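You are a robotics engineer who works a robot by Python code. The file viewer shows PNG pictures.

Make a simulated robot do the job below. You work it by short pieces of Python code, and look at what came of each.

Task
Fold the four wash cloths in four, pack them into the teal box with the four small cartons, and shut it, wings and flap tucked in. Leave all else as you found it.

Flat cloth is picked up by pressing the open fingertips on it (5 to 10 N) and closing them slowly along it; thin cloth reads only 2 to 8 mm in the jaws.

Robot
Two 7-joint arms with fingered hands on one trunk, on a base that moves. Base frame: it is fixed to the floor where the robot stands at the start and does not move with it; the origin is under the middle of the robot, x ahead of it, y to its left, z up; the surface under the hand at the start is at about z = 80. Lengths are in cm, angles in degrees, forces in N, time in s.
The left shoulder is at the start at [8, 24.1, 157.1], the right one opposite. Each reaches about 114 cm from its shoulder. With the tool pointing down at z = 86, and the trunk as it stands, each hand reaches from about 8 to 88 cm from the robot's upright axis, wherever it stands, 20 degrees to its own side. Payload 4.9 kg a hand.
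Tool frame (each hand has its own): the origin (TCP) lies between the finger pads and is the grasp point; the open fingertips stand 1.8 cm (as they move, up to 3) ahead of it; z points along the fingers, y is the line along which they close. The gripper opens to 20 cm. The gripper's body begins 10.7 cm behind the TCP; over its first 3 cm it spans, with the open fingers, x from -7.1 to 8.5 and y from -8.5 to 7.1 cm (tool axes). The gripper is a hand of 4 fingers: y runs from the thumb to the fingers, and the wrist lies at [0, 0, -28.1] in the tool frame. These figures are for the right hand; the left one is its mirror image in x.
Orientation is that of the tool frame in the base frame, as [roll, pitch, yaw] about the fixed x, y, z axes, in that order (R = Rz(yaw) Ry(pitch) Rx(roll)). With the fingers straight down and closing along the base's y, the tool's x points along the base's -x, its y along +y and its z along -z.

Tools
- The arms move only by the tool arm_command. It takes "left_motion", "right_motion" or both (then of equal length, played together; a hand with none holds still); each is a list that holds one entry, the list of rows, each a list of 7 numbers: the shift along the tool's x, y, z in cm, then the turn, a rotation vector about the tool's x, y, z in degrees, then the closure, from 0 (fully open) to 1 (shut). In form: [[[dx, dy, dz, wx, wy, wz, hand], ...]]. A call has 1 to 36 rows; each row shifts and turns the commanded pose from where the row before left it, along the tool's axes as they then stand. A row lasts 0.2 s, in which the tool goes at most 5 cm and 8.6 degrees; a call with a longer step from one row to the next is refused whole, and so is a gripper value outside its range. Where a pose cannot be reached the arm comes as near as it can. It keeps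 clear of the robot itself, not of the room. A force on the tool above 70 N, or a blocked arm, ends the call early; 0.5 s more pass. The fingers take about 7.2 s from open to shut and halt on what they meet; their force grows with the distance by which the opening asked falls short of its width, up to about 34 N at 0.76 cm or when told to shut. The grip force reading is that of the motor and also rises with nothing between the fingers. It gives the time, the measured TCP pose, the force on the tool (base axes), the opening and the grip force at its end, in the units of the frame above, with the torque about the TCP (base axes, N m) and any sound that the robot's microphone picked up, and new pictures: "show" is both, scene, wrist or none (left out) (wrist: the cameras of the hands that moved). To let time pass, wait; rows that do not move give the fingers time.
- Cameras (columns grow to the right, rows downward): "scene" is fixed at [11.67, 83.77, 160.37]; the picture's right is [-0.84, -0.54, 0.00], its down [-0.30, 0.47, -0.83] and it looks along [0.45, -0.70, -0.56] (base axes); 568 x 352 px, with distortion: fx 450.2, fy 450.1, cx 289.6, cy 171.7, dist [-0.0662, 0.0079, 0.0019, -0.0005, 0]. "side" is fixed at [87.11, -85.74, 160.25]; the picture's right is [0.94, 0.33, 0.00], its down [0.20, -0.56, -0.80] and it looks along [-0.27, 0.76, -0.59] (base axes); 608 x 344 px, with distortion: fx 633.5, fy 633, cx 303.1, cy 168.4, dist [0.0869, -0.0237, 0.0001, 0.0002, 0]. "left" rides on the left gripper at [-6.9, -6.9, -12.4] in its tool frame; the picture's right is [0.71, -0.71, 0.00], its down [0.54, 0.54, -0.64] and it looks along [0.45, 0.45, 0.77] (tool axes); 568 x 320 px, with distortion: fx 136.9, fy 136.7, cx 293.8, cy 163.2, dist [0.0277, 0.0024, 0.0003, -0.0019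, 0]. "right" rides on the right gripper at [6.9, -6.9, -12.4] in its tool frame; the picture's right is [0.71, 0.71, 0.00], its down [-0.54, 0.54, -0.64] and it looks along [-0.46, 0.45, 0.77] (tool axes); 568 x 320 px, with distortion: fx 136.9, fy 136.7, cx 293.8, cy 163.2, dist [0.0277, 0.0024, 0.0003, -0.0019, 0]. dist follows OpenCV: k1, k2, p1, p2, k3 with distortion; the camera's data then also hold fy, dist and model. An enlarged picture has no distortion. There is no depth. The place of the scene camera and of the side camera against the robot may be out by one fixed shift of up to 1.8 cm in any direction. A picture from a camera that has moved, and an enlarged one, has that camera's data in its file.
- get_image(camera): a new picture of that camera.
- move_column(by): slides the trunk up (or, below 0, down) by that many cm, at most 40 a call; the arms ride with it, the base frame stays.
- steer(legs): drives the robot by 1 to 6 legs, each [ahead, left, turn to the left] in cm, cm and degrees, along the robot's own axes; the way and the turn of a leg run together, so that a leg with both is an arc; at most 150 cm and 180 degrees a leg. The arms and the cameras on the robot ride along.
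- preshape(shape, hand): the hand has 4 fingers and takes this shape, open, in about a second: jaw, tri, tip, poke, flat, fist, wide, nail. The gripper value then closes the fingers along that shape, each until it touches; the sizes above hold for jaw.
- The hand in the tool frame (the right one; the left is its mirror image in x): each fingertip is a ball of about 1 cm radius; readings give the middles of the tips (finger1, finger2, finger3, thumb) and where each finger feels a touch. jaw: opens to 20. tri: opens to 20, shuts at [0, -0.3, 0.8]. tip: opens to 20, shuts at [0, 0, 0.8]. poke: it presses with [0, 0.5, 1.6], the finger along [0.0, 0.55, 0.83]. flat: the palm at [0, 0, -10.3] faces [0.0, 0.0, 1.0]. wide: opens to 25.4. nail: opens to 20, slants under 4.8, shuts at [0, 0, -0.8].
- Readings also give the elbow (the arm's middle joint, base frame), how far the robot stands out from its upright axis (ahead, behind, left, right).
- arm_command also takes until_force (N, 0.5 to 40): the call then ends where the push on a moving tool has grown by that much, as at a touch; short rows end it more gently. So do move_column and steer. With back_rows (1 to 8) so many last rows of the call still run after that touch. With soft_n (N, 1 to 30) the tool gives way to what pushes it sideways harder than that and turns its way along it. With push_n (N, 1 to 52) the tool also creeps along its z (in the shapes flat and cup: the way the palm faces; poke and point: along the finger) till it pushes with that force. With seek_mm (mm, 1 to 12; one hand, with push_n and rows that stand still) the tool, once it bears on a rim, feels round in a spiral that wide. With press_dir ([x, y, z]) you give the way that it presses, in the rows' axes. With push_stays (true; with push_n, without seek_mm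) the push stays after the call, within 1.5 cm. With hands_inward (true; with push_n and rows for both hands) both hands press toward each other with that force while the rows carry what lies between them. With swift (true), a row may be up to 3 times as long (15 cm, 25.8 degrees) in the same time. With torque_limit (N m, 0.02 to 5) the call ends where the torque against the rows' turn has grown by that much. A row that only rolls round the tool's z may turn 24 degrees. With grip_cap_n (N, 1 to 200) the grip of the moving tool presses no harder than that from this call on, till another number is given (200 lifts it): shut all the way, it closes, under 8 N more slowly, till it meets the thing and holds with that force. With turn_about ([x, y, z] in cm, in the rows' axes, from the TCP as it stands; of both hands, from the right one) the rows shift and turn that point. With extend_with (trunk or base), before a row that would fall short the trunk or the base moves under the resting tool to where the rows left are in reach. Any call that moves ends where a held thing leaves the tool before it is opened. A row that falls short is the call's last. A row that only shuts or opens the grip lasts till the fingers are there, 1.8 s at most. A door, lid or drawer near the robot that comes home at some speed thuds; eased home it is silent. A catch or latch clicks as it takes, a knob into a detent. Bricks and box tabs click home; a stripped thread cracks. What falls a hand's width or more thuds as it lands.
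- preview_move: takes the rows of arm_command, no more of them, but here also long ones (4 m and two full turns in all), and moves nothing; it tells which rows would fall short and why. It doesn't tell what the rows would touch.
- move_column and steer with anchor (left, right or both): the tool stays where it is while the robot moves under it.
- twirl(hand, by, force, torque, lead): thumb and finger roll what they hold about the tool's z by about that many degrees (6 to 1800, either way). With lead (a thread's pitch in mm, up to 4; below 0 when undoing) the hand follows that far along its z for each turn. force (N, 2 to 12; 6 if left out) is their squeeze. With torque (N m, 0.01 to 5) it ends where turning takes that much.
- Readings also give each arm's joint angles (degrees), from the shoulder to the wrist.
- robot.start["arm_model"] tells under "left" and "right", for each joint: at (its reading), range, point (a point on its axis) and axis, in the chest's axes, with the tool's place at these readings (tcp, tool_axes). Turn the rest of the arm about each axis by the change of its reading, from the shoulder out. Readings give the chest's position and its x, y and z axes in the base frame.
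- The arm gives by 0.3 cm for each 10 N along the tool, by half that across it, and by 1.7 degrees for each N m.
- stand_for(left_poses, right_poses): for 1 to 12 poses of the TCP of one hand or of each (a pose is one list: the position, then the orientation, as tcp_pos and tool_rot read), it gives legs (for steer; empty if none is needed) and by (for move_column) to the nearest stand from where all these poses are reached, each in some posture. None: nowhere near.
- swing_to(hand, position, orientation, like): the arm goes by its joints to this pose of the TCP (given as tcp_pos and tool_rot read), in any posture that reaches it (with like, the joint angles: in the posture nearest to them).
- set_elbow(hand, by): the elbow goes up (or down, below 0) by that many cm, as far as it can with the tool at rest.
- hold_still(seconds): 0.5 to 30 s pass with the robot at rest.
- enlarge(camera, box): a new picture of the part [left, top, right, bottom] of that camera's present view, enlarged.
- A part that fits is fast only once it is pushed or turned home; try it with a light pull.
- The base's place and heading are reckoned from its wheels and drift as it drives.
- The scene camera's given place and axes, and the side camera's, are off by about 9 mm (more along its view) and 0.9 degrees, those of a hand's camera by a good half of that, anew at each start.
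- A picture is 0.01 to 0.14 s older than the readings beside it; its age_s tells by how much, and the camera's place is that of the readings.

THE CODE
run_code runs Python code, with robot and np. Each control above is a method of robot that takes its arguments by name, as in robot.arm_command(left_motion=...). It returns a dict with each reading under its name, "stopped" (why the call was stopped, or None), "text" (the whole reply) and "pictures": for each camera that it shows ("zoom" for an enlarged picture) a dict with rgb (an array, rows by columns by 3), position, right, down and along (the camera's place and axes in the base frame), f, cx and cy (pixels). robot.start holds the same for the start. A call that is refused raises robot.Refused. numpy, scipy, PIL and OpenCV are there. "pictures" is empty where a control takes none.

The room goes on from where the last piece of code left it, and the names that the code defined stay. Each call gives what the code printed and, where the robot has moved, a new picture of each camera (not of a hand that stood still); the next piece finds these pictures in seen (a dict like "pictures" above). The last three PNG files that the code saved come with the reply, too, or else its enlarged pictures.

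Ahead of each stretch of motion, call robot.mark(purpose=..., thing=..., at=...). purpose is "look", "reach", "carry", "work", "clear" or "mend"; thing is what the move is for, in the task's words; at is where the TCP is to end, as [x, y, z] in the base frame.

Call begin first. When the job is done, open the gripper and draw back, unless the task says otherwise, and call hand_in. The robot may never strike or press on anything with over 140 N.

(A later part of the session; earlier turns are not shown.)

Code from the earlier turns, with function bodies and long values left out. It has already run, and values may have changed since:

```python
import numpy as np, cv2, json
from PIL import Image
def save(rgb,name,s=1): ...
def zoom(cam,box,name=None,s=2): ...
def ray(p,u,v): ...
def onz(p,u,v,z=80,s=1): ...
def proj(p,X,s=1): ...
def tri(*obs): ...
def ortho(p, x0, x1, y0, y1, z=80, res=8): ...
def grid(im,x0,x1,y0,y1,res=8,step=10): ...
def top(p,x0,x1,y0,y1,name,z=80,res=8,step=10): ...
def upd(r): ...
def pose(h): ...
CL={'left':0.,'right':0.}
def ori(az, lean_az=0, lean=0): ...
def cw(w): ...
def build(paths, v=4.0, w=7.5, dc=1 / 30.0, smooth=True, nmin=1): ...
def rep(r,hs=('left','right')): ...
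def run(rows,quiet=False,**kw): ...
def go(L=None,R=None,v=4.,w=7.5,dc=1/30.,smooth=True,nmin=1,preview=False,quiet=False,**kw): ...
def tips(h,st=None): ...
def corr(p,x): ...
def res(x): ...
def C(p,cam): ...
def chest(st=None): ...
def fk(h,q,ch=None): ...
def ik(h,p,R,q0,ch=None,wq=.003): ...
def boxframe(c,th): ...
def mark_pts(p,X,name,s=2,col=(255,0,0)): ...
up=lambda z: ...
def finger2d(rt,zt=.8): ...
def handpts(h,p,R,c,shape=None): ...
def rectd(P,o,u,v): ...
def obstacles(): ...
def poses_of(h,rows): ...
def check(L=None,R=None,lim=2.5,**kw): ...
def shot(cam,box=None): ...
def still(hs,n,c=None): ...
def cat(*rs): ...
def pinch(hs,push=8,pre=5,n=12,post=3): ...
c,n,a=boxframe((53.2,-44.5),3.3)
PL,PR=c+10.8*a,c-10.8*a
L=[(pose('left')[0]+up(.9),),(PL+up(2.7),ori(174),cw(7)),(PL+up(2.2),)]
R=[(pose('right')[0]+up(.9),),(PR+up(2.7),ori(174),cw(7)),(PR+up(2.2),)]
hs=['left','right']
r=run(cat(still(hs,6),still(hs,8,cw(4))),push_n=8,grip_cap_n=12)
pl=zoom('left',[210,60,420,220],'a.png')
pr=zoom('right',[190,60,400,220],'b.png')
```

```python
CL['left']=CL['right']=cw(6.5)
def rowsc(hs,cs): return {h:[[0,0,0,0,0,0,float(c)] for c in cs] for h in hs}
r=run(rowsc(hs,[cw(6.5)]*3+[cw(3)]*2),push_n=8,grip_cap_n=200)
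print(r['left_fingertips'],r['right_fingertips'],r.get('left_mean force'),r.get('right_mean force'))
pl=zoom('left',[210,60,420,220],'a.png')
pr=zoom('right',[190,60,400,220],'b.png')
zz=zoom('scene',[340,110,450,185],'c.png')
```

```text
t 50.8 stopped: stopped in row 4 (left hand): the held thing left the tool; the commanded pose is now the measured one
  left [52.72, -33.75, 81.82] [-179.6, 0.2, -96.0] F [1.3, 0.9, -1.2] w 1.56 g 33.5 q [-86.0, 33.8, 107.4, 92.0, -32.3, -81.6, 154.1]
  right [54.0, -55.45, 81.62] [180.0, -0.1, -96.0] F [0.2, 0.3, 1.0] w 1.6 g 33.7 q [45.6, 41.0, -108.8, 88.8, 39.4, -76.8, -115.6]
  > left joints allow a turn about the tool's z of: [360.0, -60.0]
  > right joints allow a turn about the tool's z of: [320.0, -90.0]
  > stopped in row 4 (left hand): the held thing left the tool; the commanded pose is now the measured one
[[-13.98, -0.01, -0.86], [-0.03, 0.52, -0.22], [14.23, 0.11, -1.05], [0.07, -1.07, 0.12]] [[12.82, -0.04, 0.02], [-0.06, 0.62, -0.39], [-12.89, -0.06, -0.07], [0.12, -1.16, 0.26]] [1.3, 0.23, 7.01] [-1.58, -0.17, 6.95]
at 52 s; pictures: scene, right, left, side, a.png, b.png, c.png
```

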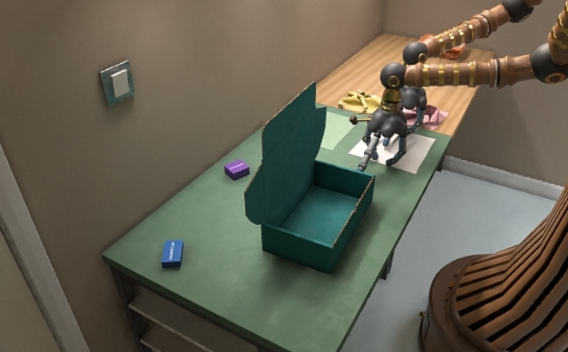

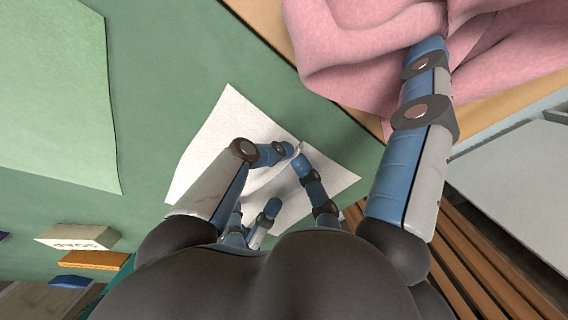

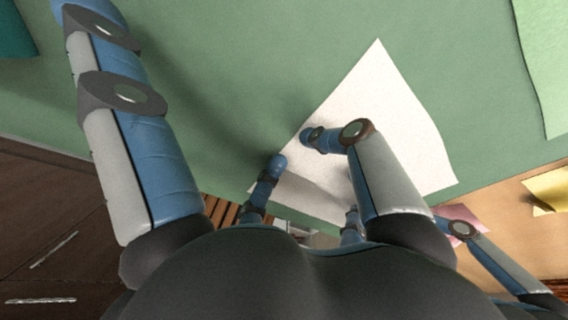

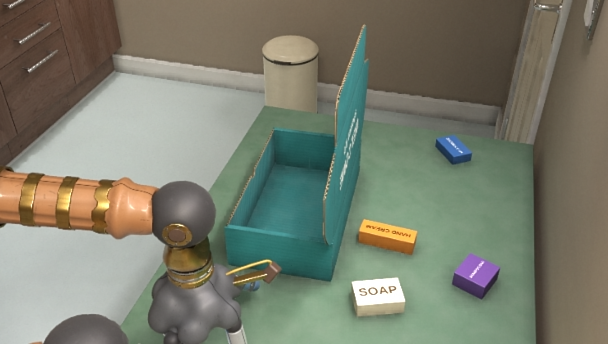

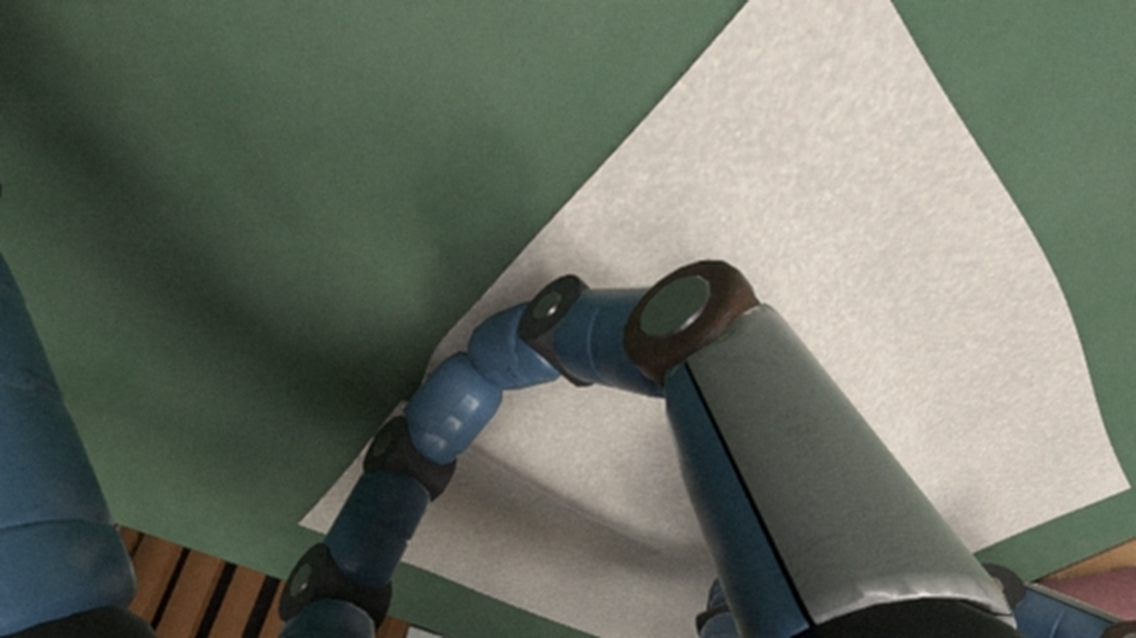

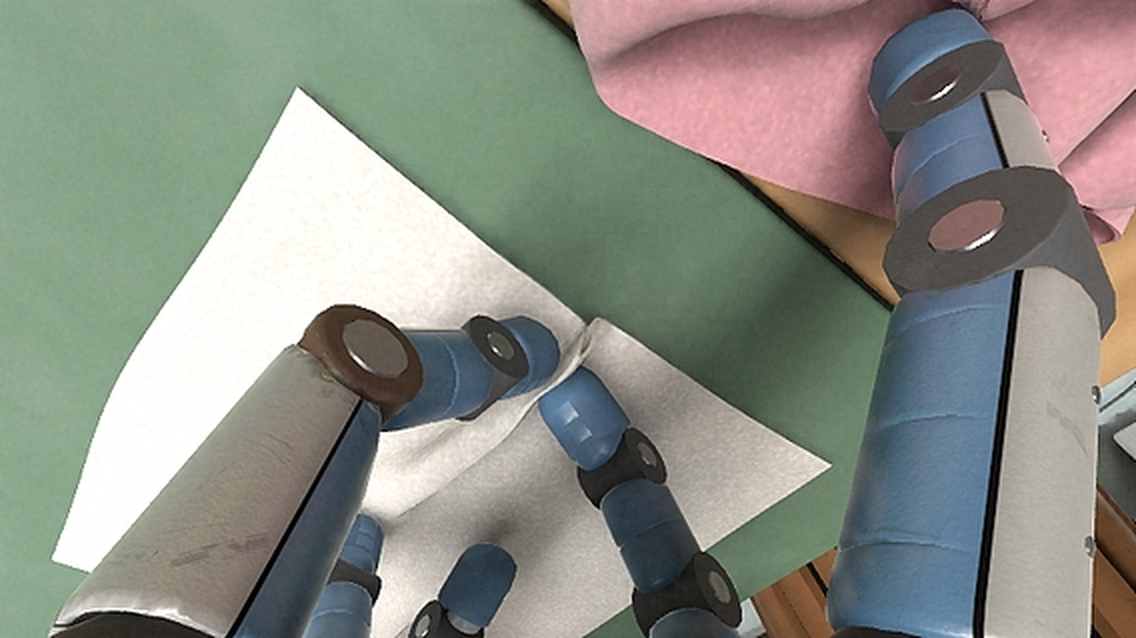

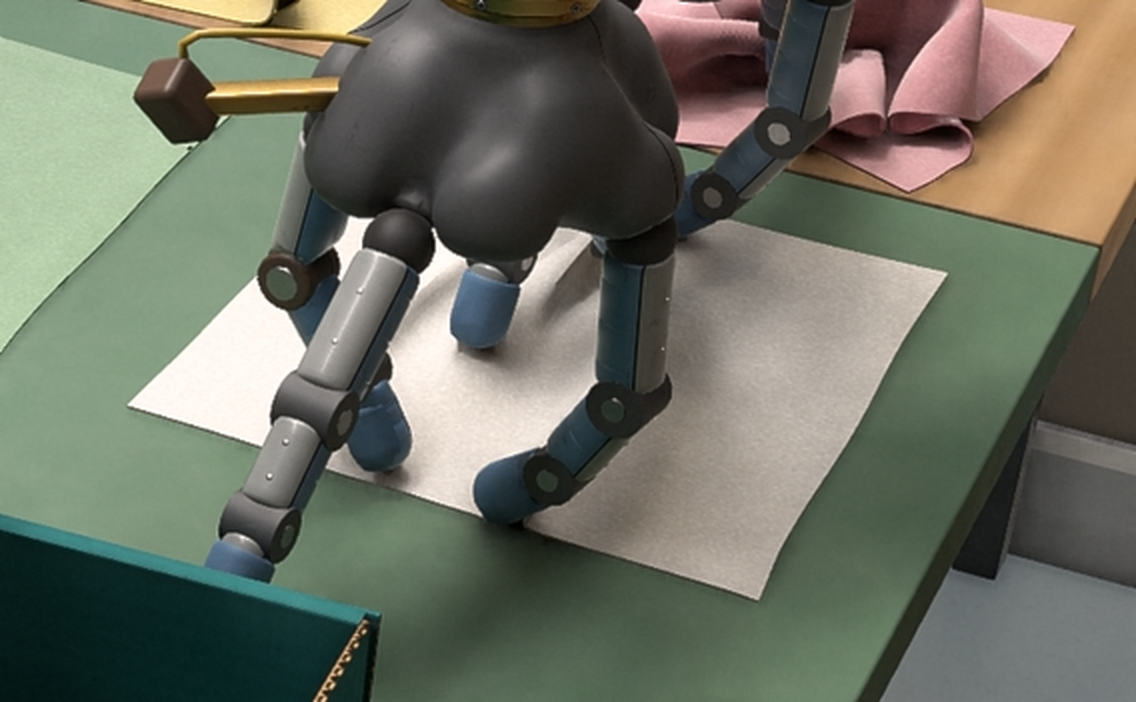

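```python
r=upd(robot.hold_still(seconds=0.5)); rep(r); print(r['left_fingertips'],r['right_fingertips'])
pl=zoom('left',[235,100,365,200],'a.png')
pr=zoom('right',[235,100,365,200],'b.png')
zz=zoom('scene',[355,135,415,175],'c.png')
```

```text
t 53.1 stopped: None
  left [52.83, -33.75, 81.99] [-179.5, 0.3, -96.0] F [3.8, 0.6, 4.3] w 2.96 g 0.0 q [-86.0, 33.8, 107.2, 92.1, -32.3, -81.6, 154.1]
  right [54.02, -55.44, 81.81] [-179.9, -0.1, -96.1] F [-1.3, -0.3, 4.4] w 0.95 g 0.9 q [45.6, 41.1, -108.8, 89.0, 39.4, -77.0, -115.5]
[[-14.58, -0.03, -1.28], [0.0, 2.35, 0.83], [14.29, -0.01, -0.95], [0.04, -2.45, 0.78]] [[14.23, -0.03, -1.06], [0.01, 1.19, 0.55], [-14.31, 0.0, -0.99], [0.0, -1.0, 0.55]]
at 53 s; pictures: scene, side, a.png, b.png, c.png
```

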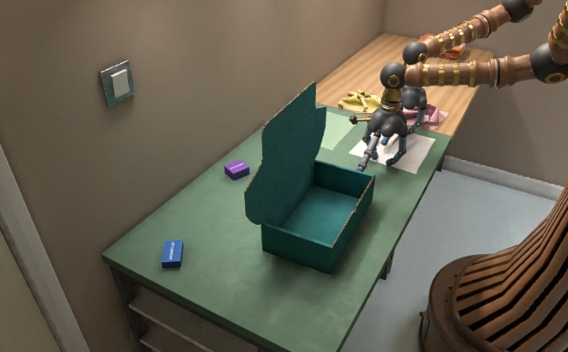

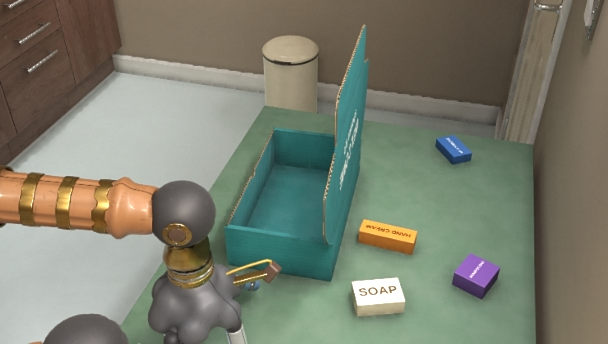

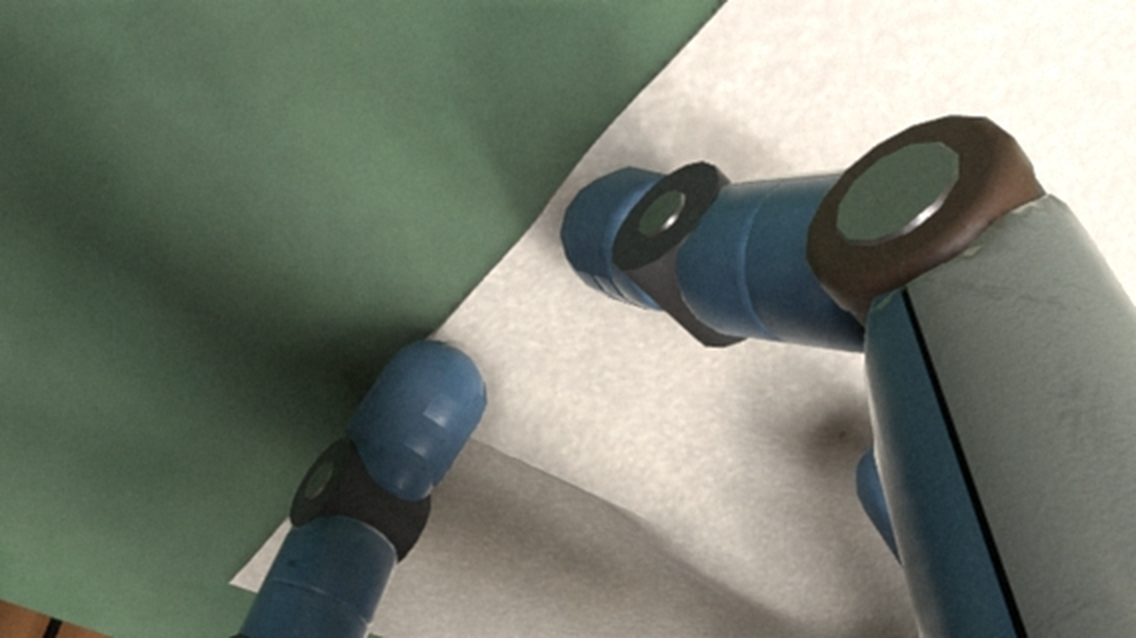

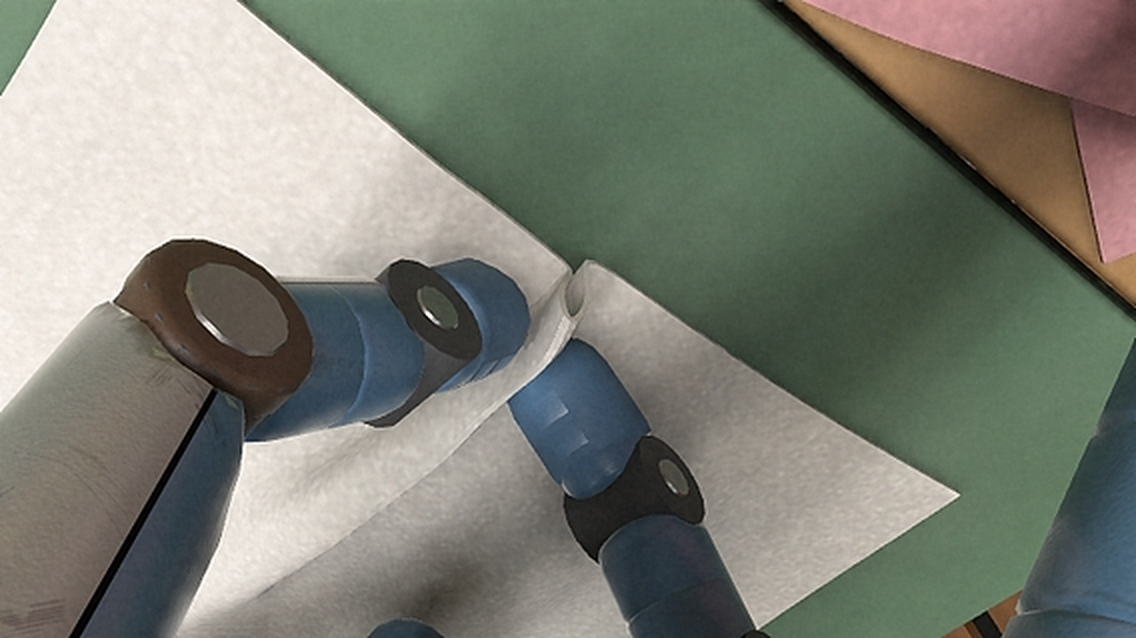

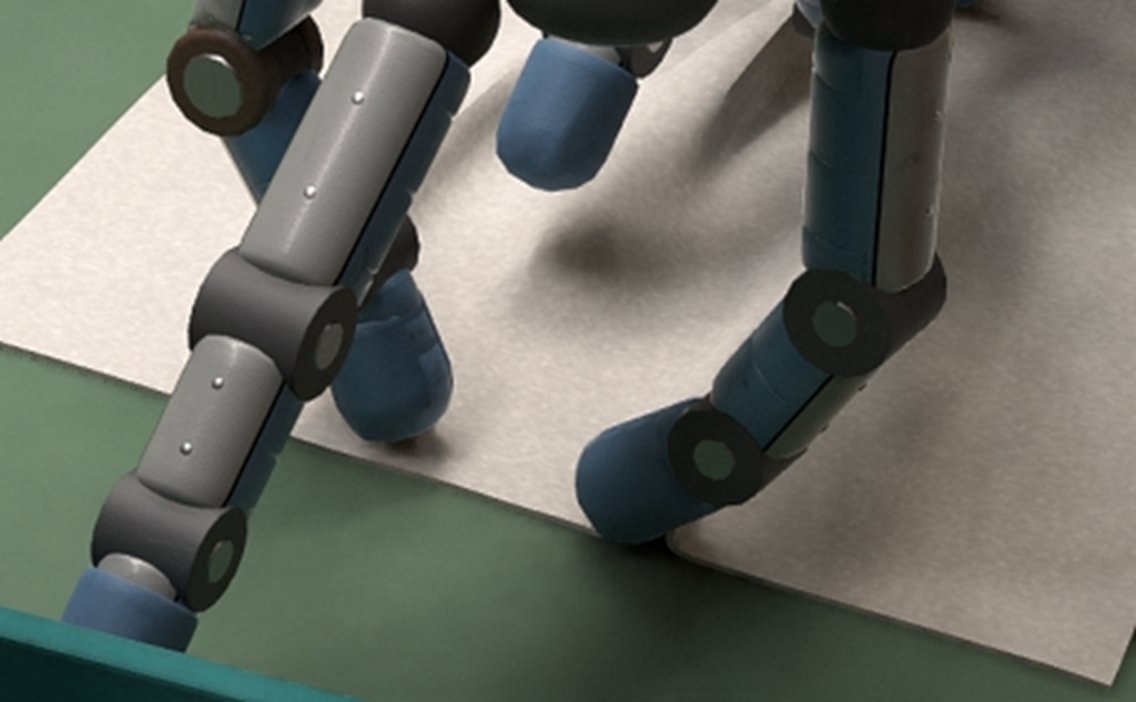

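```python
pl=shot('left'); pr=shot('right')
def tops(ps,x0,x1,y0,y1,name,res=14,step=5,z=80.15,pts=None):
    ims=[]
    for p in ps:
        im=top(p,x0,x1,y0,y1,None,z=z,res=res,step=step)
        if pts is not None:
            for X in pts: cv2.drawMarker(im,(int((y1-X[1])*res),int((x1-X[0])*res)),(255,0,255),cv2.MARKER_CROSS,12,2)
        ims.append(im)
    Image.fromarray(np.hstack(ims)).save(name)
tops([pl,pr],35,72,-63,-26,'a.png',res=17,pts=np.r_[tips('left'),tips('right')])
```

```text
at 53 s; pictures: a.png
```

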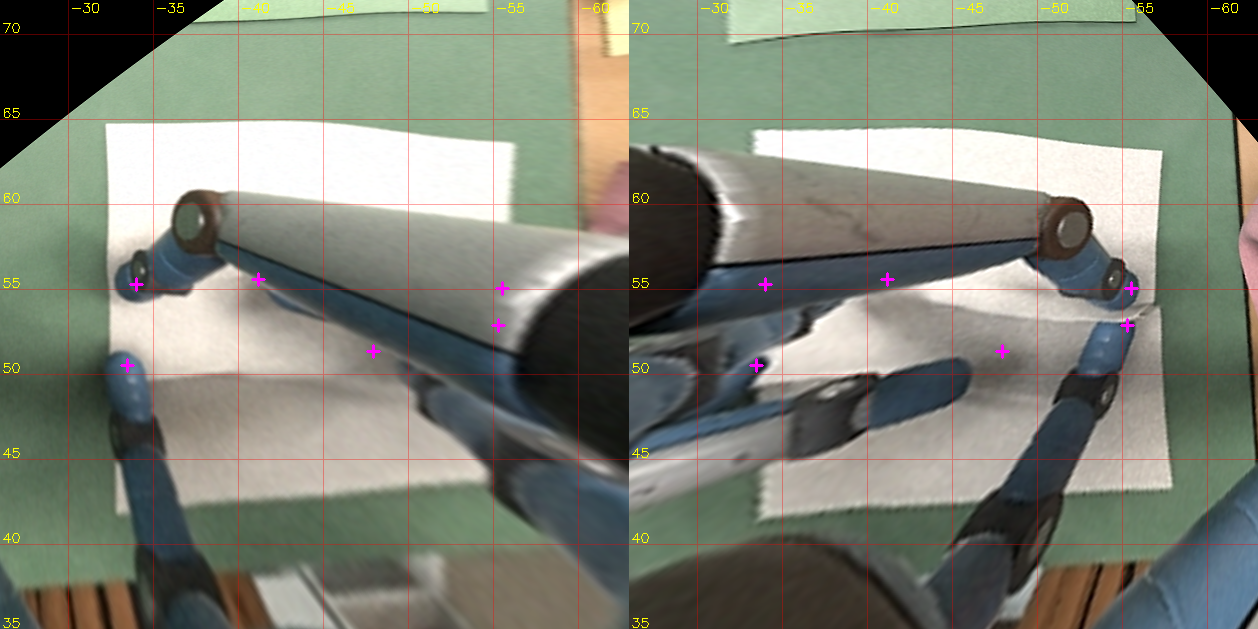

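```python
CL['left']=cw(3); CL['right']=1.0
P=np.array([53.0,-34.9,80]); 
robot.mark(purpose='mend',thing='white wash cloth',at=list(P+up(1.8)))
r=go(L=[(pose('left')[0]+up(1.6),),(P+up(3.6),ori(171.5),cw(7.5)),(P+up(2.2),)],R=[(None,None,1.0)]*3,v=1)
r=run(rowsc(['left'],[cw(7.5)]*6),push_n=8); print(r['left_fingertips'])
r=run(rowsc(['left'],[cw(7.5)]*2+[1.0]*4),push_n=8); print(r['left_fingertips'],r['right_fingertips'])
pl=zoom('left',[210,60,420,220],'a.png')
pr=zoom('right',[190,60,400,220],'b.png')
zz=zoom('scene',[340,110,450,185],'c.png')
```

```text
t 56.3 stopped: None
  left [52.91, -34.92, 82.03] [179.7, 0.1, -98.6] F [1.3, 1.0, 0.7] w 7.41 g 0.1 q [-85.6, 34.2, 106.0, 91.2, -33.1, -82.1, 152.8]
  right [54.03, -55.4, 81.69] [180.0, -0.1, -96.1] F [0.0, -1.4, 1.6] w 0.92 g 33.9 q [45.5, 41.0, -108.8, 88.8, 39.4, -76.9, -115.5]
  > left joints allow a turn about the tool's z of: [350.0, -60.0]
  > right joints allow a turn about the tool's z of: [320.0, -90.0]
t 58.1 stopped: None
  left [53.05, -34.93, 81.85] [-179.8, 0.1, -98.6] F [3.8, 0.9, 7.9] w 6.73 g 1.2 q [-85.7, 34.1, 106.2, 91.0, -32.8, -81.5, 152.8]
  > left joints allow a turn about the tool's z of: [350.0, -60.0]
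[[-13.27, 0.05, -0.34], [0.05, 3.86, 0.56], [13.52, -0.05, -0.44], [-0.04, -4.16, 0.74]]
t 60.7 stopped: None
  left [52.95, -34.93, 81.82] [179.8, 0.1, -98.6] F [-0.7, 0.8, 9.6] w 1.33 g 34.5 q [-85.3, 34.2, 105.9, 90.7, -33.1, -81.8, 152.7]
  > left joints allow a turn about the tool's z of: [350.0, -60.0]
[[-11.6, 0.09, 0.64], [0.04, 0.5, 0.08], [11.61, 0.0, 0.54], [-0.02, -1.24, 0.52]] [[11.61, -0.02, 0.62], [0.01, 1.02, 0.49], [-12.57, -0.08, 0.19], [0.05, -0.75, 0.44]]
at 62 s; pictures: scene, left, side, a.png, b.png, c.png
```

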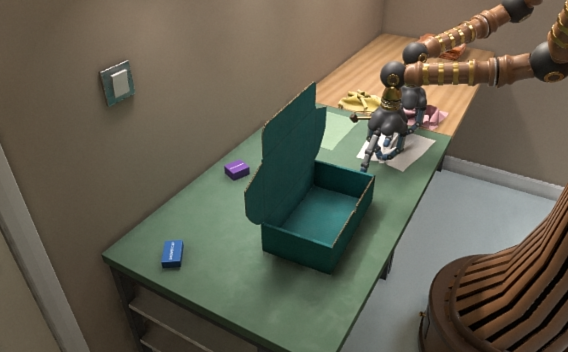

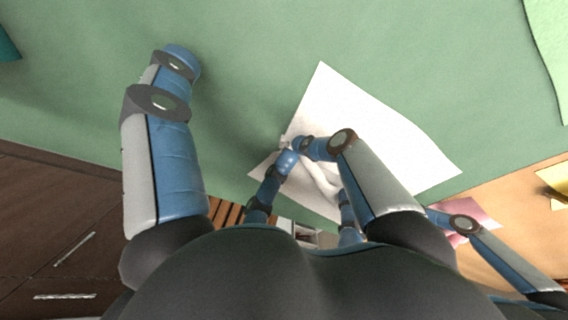

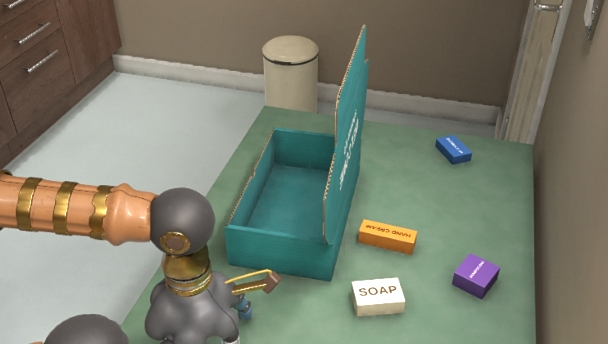

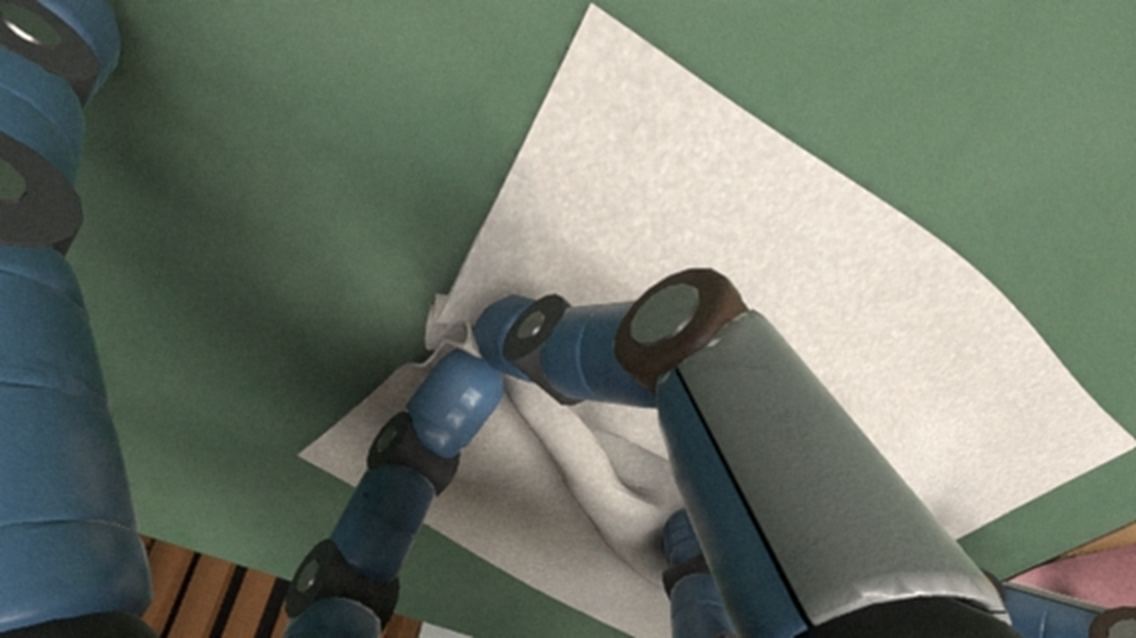

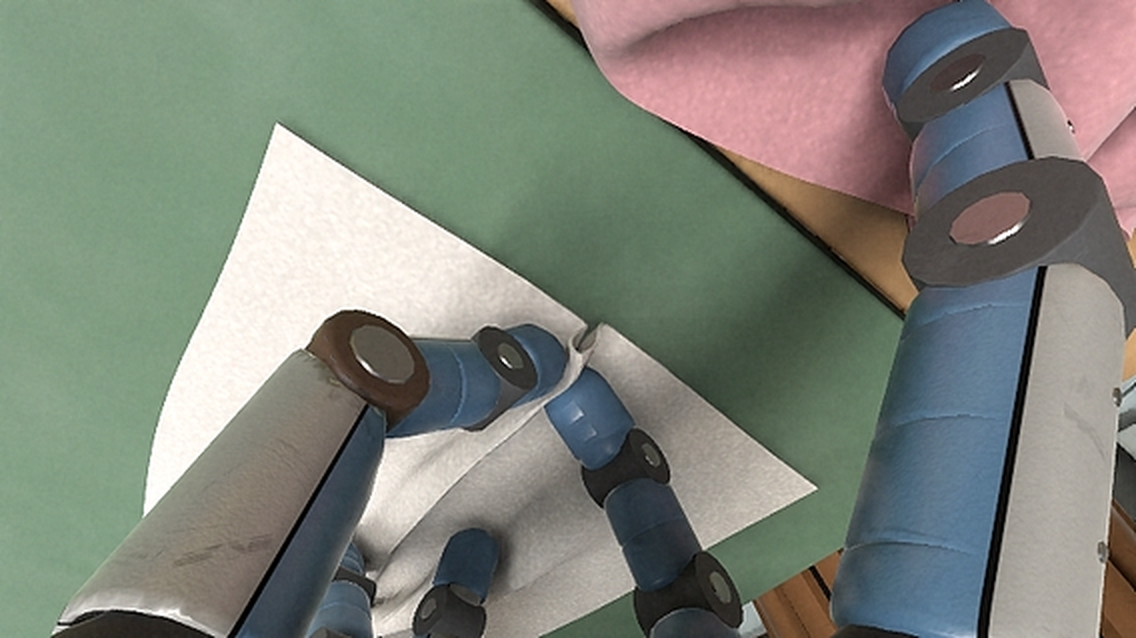

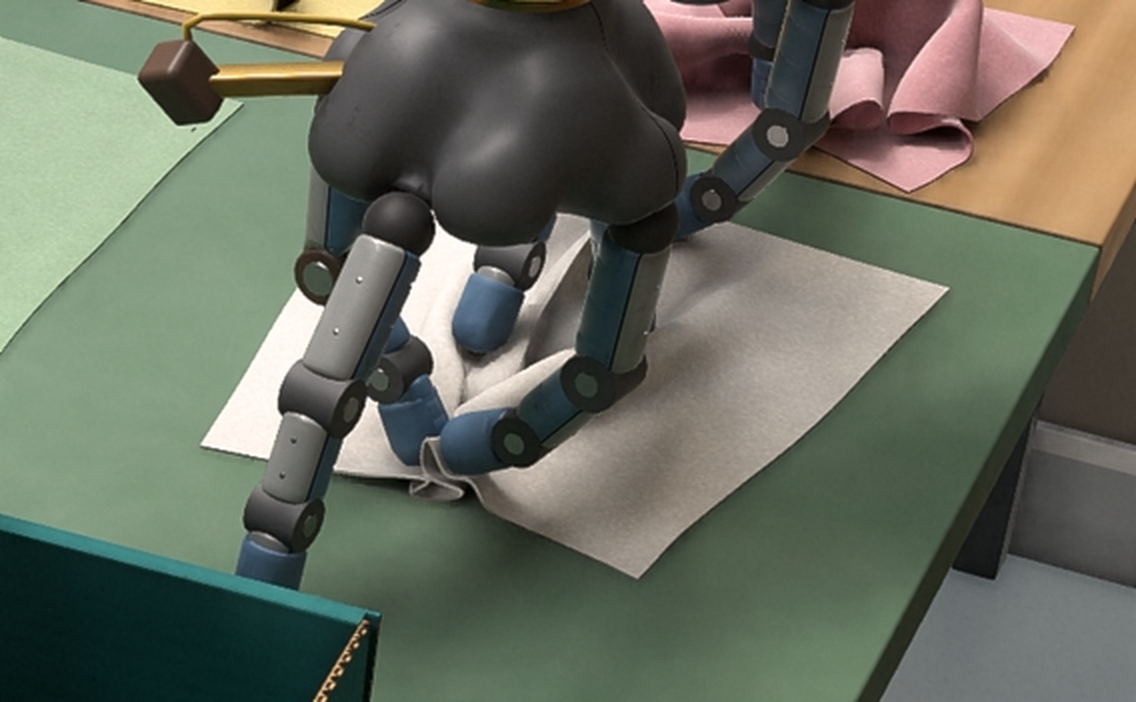

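```python
robot.mark(purpose='work',thing='white wash cloth',at=[54,-55.5,96])
pL,pR=pose('left')[0],pose('right')[0]
r=go(L=[(pL+[0,.2,4],),([53,-34.4,96.5],)],R=[(pR+[0,0,4],),([54,-55.6,96.5],)],v=[1.2,2],grip_cap_n=15)
print(r['left_fingertips'],r['right_fingertips'])
zz=zoom('scene',[340,90,450,185],'c.png')
pl=zoom('left',[210,60,420,220],'a.png')
pr=zoom('right',[190,60,400,220],'b.png')
```

```text
t 64.9 stopped: None
  left [52.93, -34.28, 96.19] [179.8, 0.1, -98.6] F [1.3, 0.7, -1.8] w 1.09 g 15.5 q [-84.9, 41.9, 102.3, 109.0, -41.1, -96.1, 144.4]
  right [54.07, -55.56, 96.47] [180.0, -0.1, -96.0] F [-0.2, -0.7, -0.2] w 0.82 g 15.1 q [47.7, 47.9, -103.4, 107.1, 45.9, -91.9, -109.8]
  > left joints allow a turn about the tool's z of: [350.0, -60.0]
  > right joints allow a turn about the tool's z of: [320.0, -90.0]
[[-11.49, -0.01, 0.75], [0.04, 0.52, 0.2], [11.47, 0.04, 0.56], [0.07, -1.26, 0.76]] [[11.61, -0.02, 0.62], [0.03, 0.98, 0.54], [-12.57, -0.08, 0.19], [-0.05, -0.9, 0.62]]
at 66 s; pictures: scene, right, left, side, c.png, a.png, b.png
```

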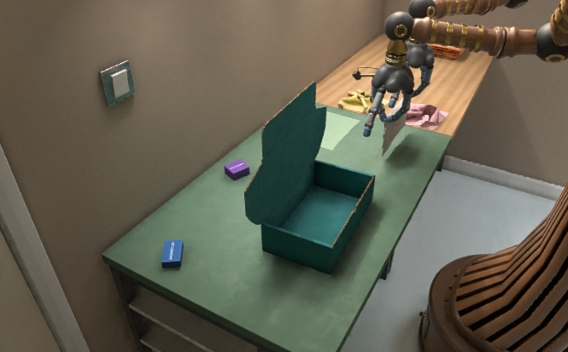

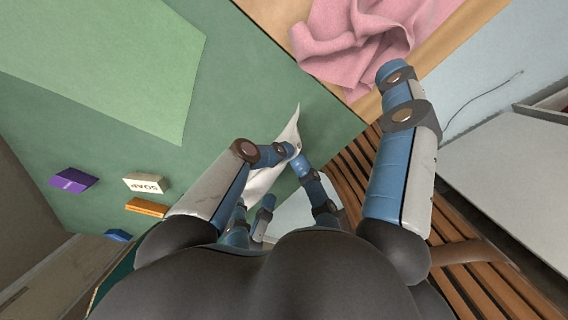

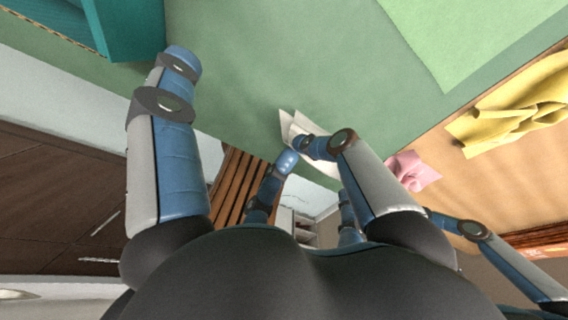

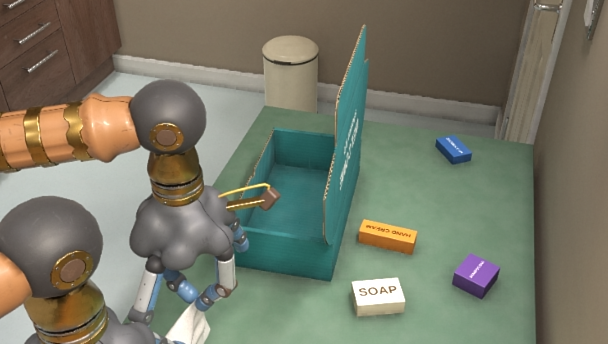

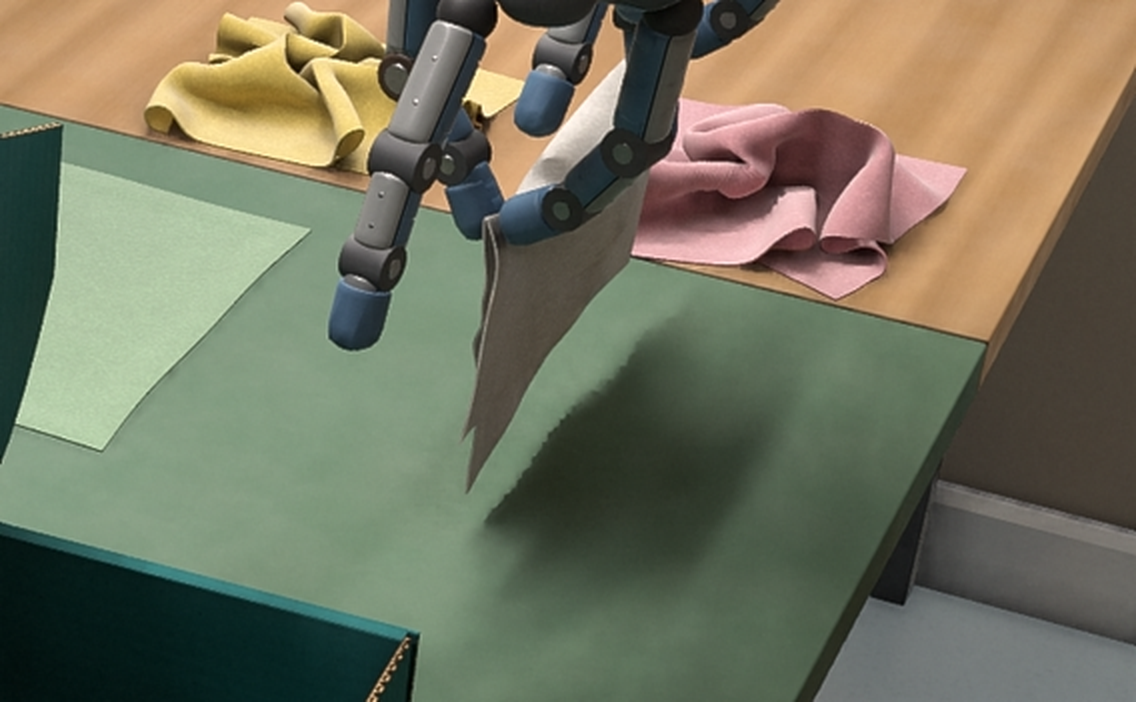

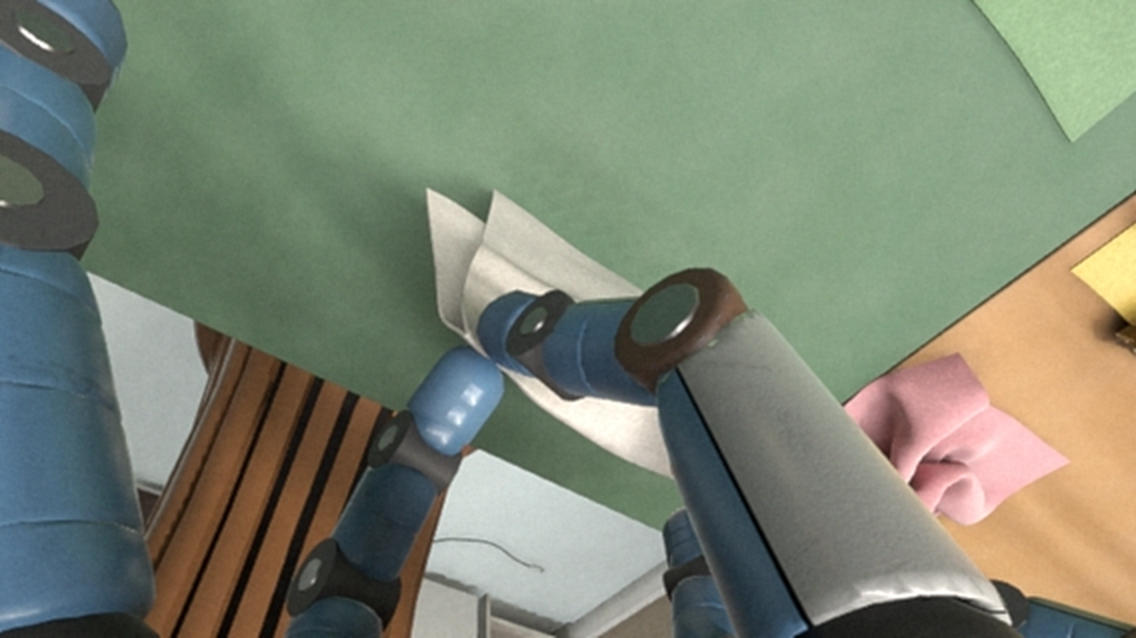

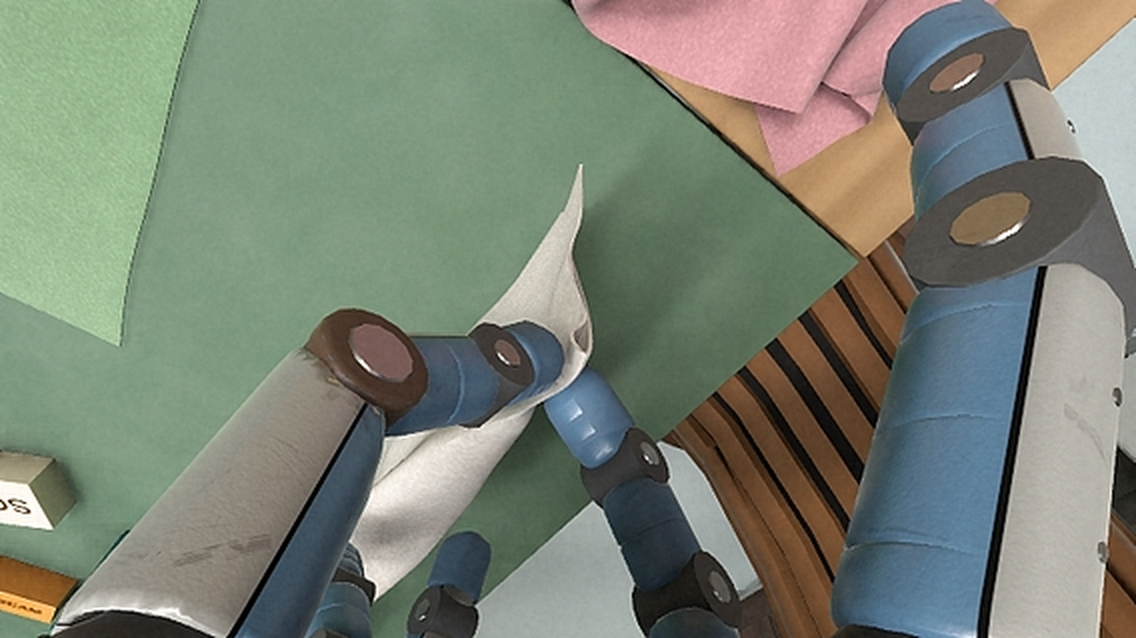

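```python
robot.mark(purpose='work',thing='white wash cloth',at=[45.3,-56,82.8])
def both(dxs,cl=None,base=None):
    pL,pR=base
    return [((pL+n*dx)*[1,1,0]+up(z),None,c_) for dx,z,c_ in dxs],[((pR+n*dx)*[1,1,0]+up(z),None,c_) for dx,z,c_ in dxs]
base=(np.array([53,-34.3,0]),np.array([54,-55.6,0]))
L,R=both([(4.5,96,1),(3,93.5,1),(-.5,90,1),(-5,85.5,1),(-8.5,82.8,1)],base=base)
check(L,R)
r=go(L,R,v=1.5)
zz=zoom('scene',[340,110,460,190],'a.png')
L,R=both([(-10,82.8,cw(4)),(-11,85,cw(5)),(-11,92,cw(5))],base=base)
r=go(L,R,v=[.5,1,2.5])
print(r['left_fingertips'],r['right_fingertips'])
zz=zoom('scene',[340,110,460,190],'b.png')
pl=shot('left'); pr=shot('right')
tops([pl,pr],33,70,-63,-26,'c.png',res=17)
```

```text
near (of 13 ): {('left', 'table'): (0.9, 12), ('right', 'table'): (1.0, 12), 'hands': (0.8, 12)}
t 70.5 stopped: None
  left [44.5, -34.87, 82.82] [179.6, 0.0, -98.6] F [1.8, 1.4, 0.2] w 1.09 g 15.1 q [-91.8, 48.0, 125.4, 102.9, -39.1, -74.5, 138.7]
  right [45.53, -56.1, 82.77] [-179.9, -0.1, -96.0] F [-0.4, -0.2, -1.5] w 0.82 g 15.4 q [56.2, 41.4, -121.3, 101.6, 34.8, -79.4, -108.3]
  > left joints allow a turn about the tool's z of: [320.0, -60.0]
  > right joints allow a turn about the tool's z of: [310.0, -100.0]
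t 74.3 stopped: None
  left [42.03, -34.88, 91.96] [179.6, 0.0, -98.6] F [-0.5, 2.0, -1.6] w 5.0 g 0.1 q [-94.7, 55.1, 124.9, 117.3, -43.1, -81.3, 133.4]
  right [43.05, -56.16, 92.03] [180.0, -0.1, -96.0] F [0.2, -1.4, -0.6] w 5.07 g 0.1 q [59.3, 44.6, -120.4, 116.2, 37.1, -89.9, -103.7]
  > left joints allow a turn about the tool's z of: [320.0, -70.0]
  > right joints allow a turn about the tool's z of: [310.0, -110.0]
[[-14.57, -0.05, -1.27], [0.02, 3.46, 0.82], [14.6, -0.02, -1.31], [0.03, -3.48, 0.88]] [[14.67, 0.01, -1.28], [0.01, 3.49, 0.71], [-14.57, -0.04, -1.3], [0.0, -3.5, 0.84]]
at 74 s; pictures: scene, right, left, side, a.png, b.png, c.png
```

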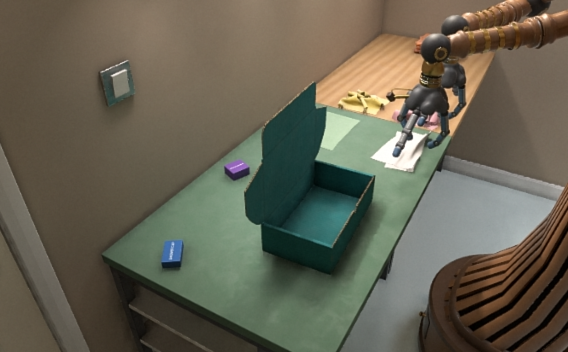

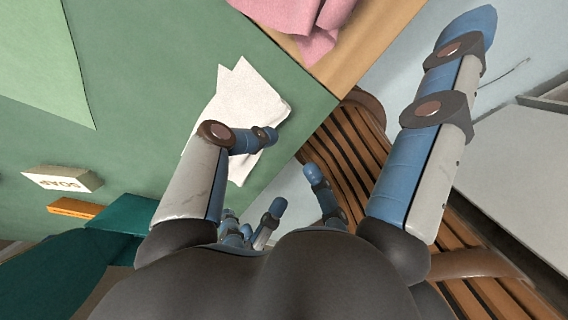

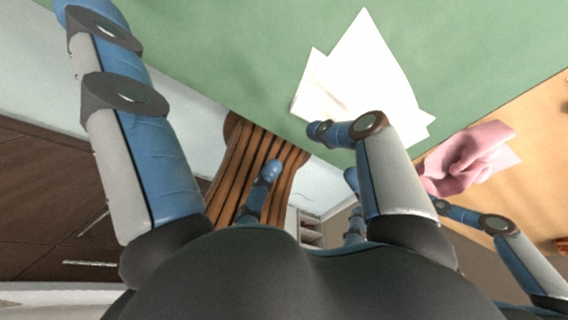

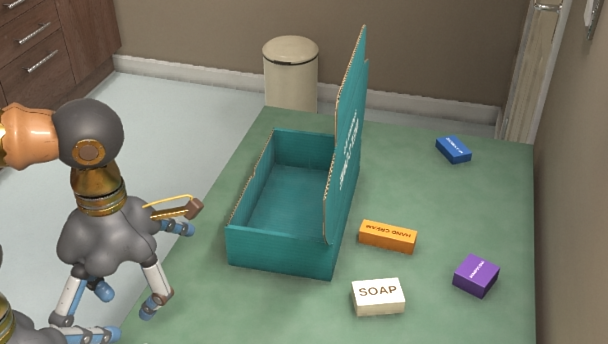

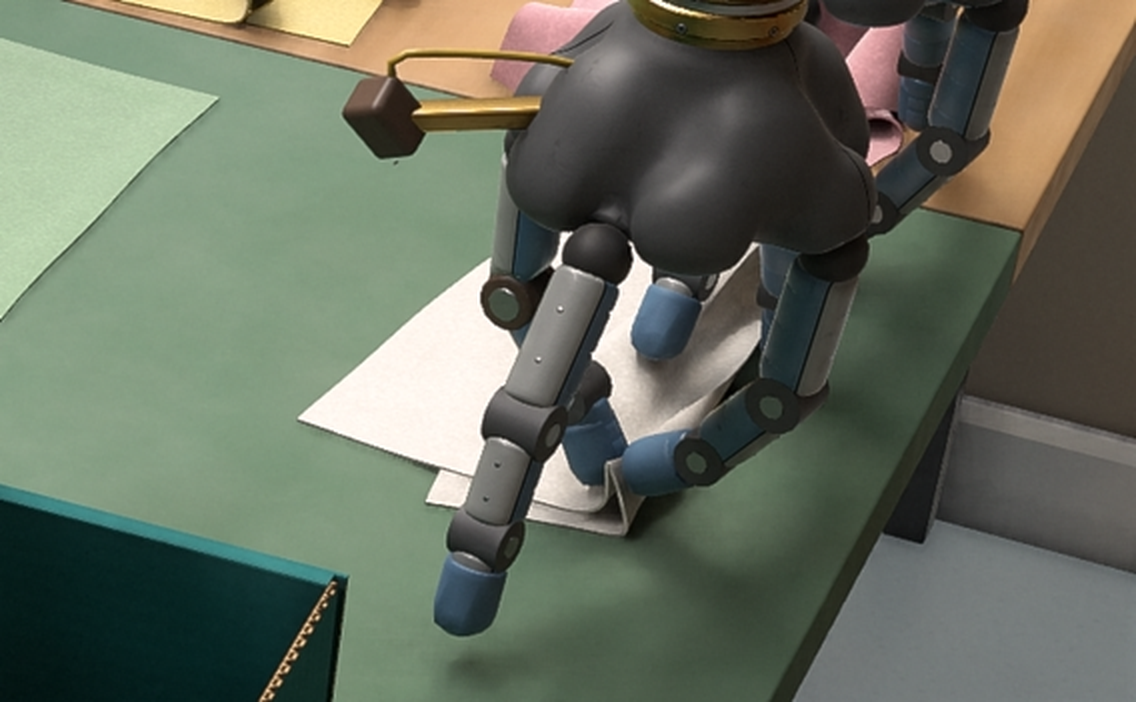

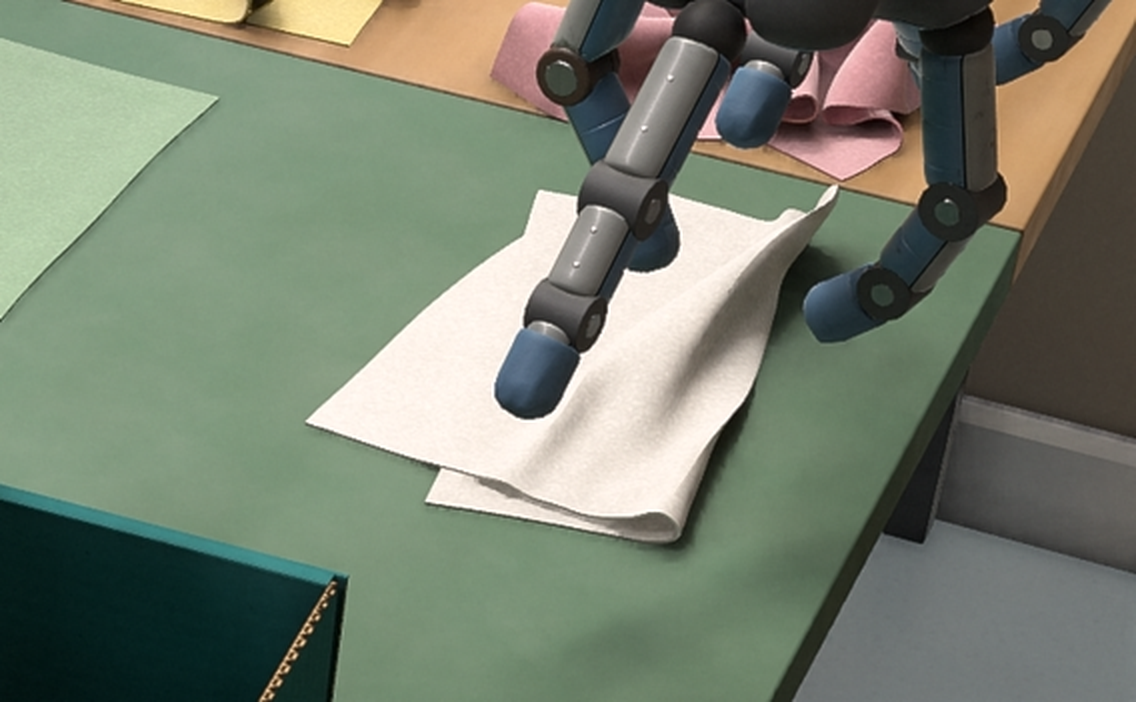

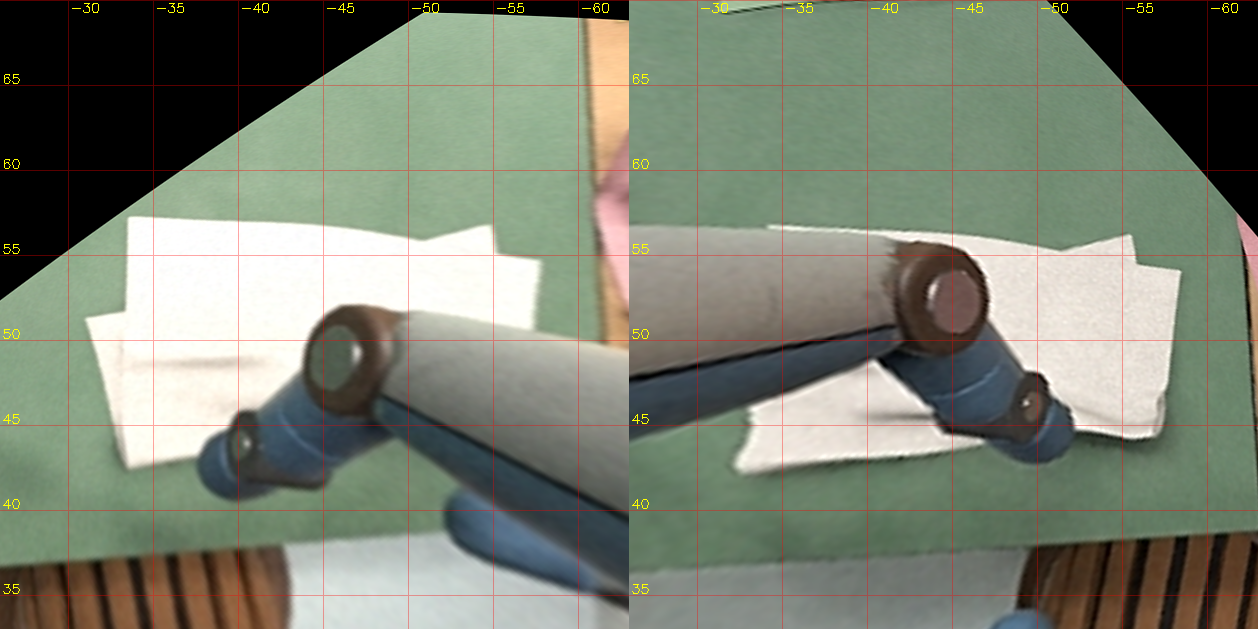

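```python
zz=zoom('scene',[400,125,440,150],'a.png')
pr=zoom('right',[200,50,320,150],'b.png')
pl=zoom('left',[280,0,450,170],'c.png')
```

```text
at 74 s; pictures: a.png, b.png, c.png
```

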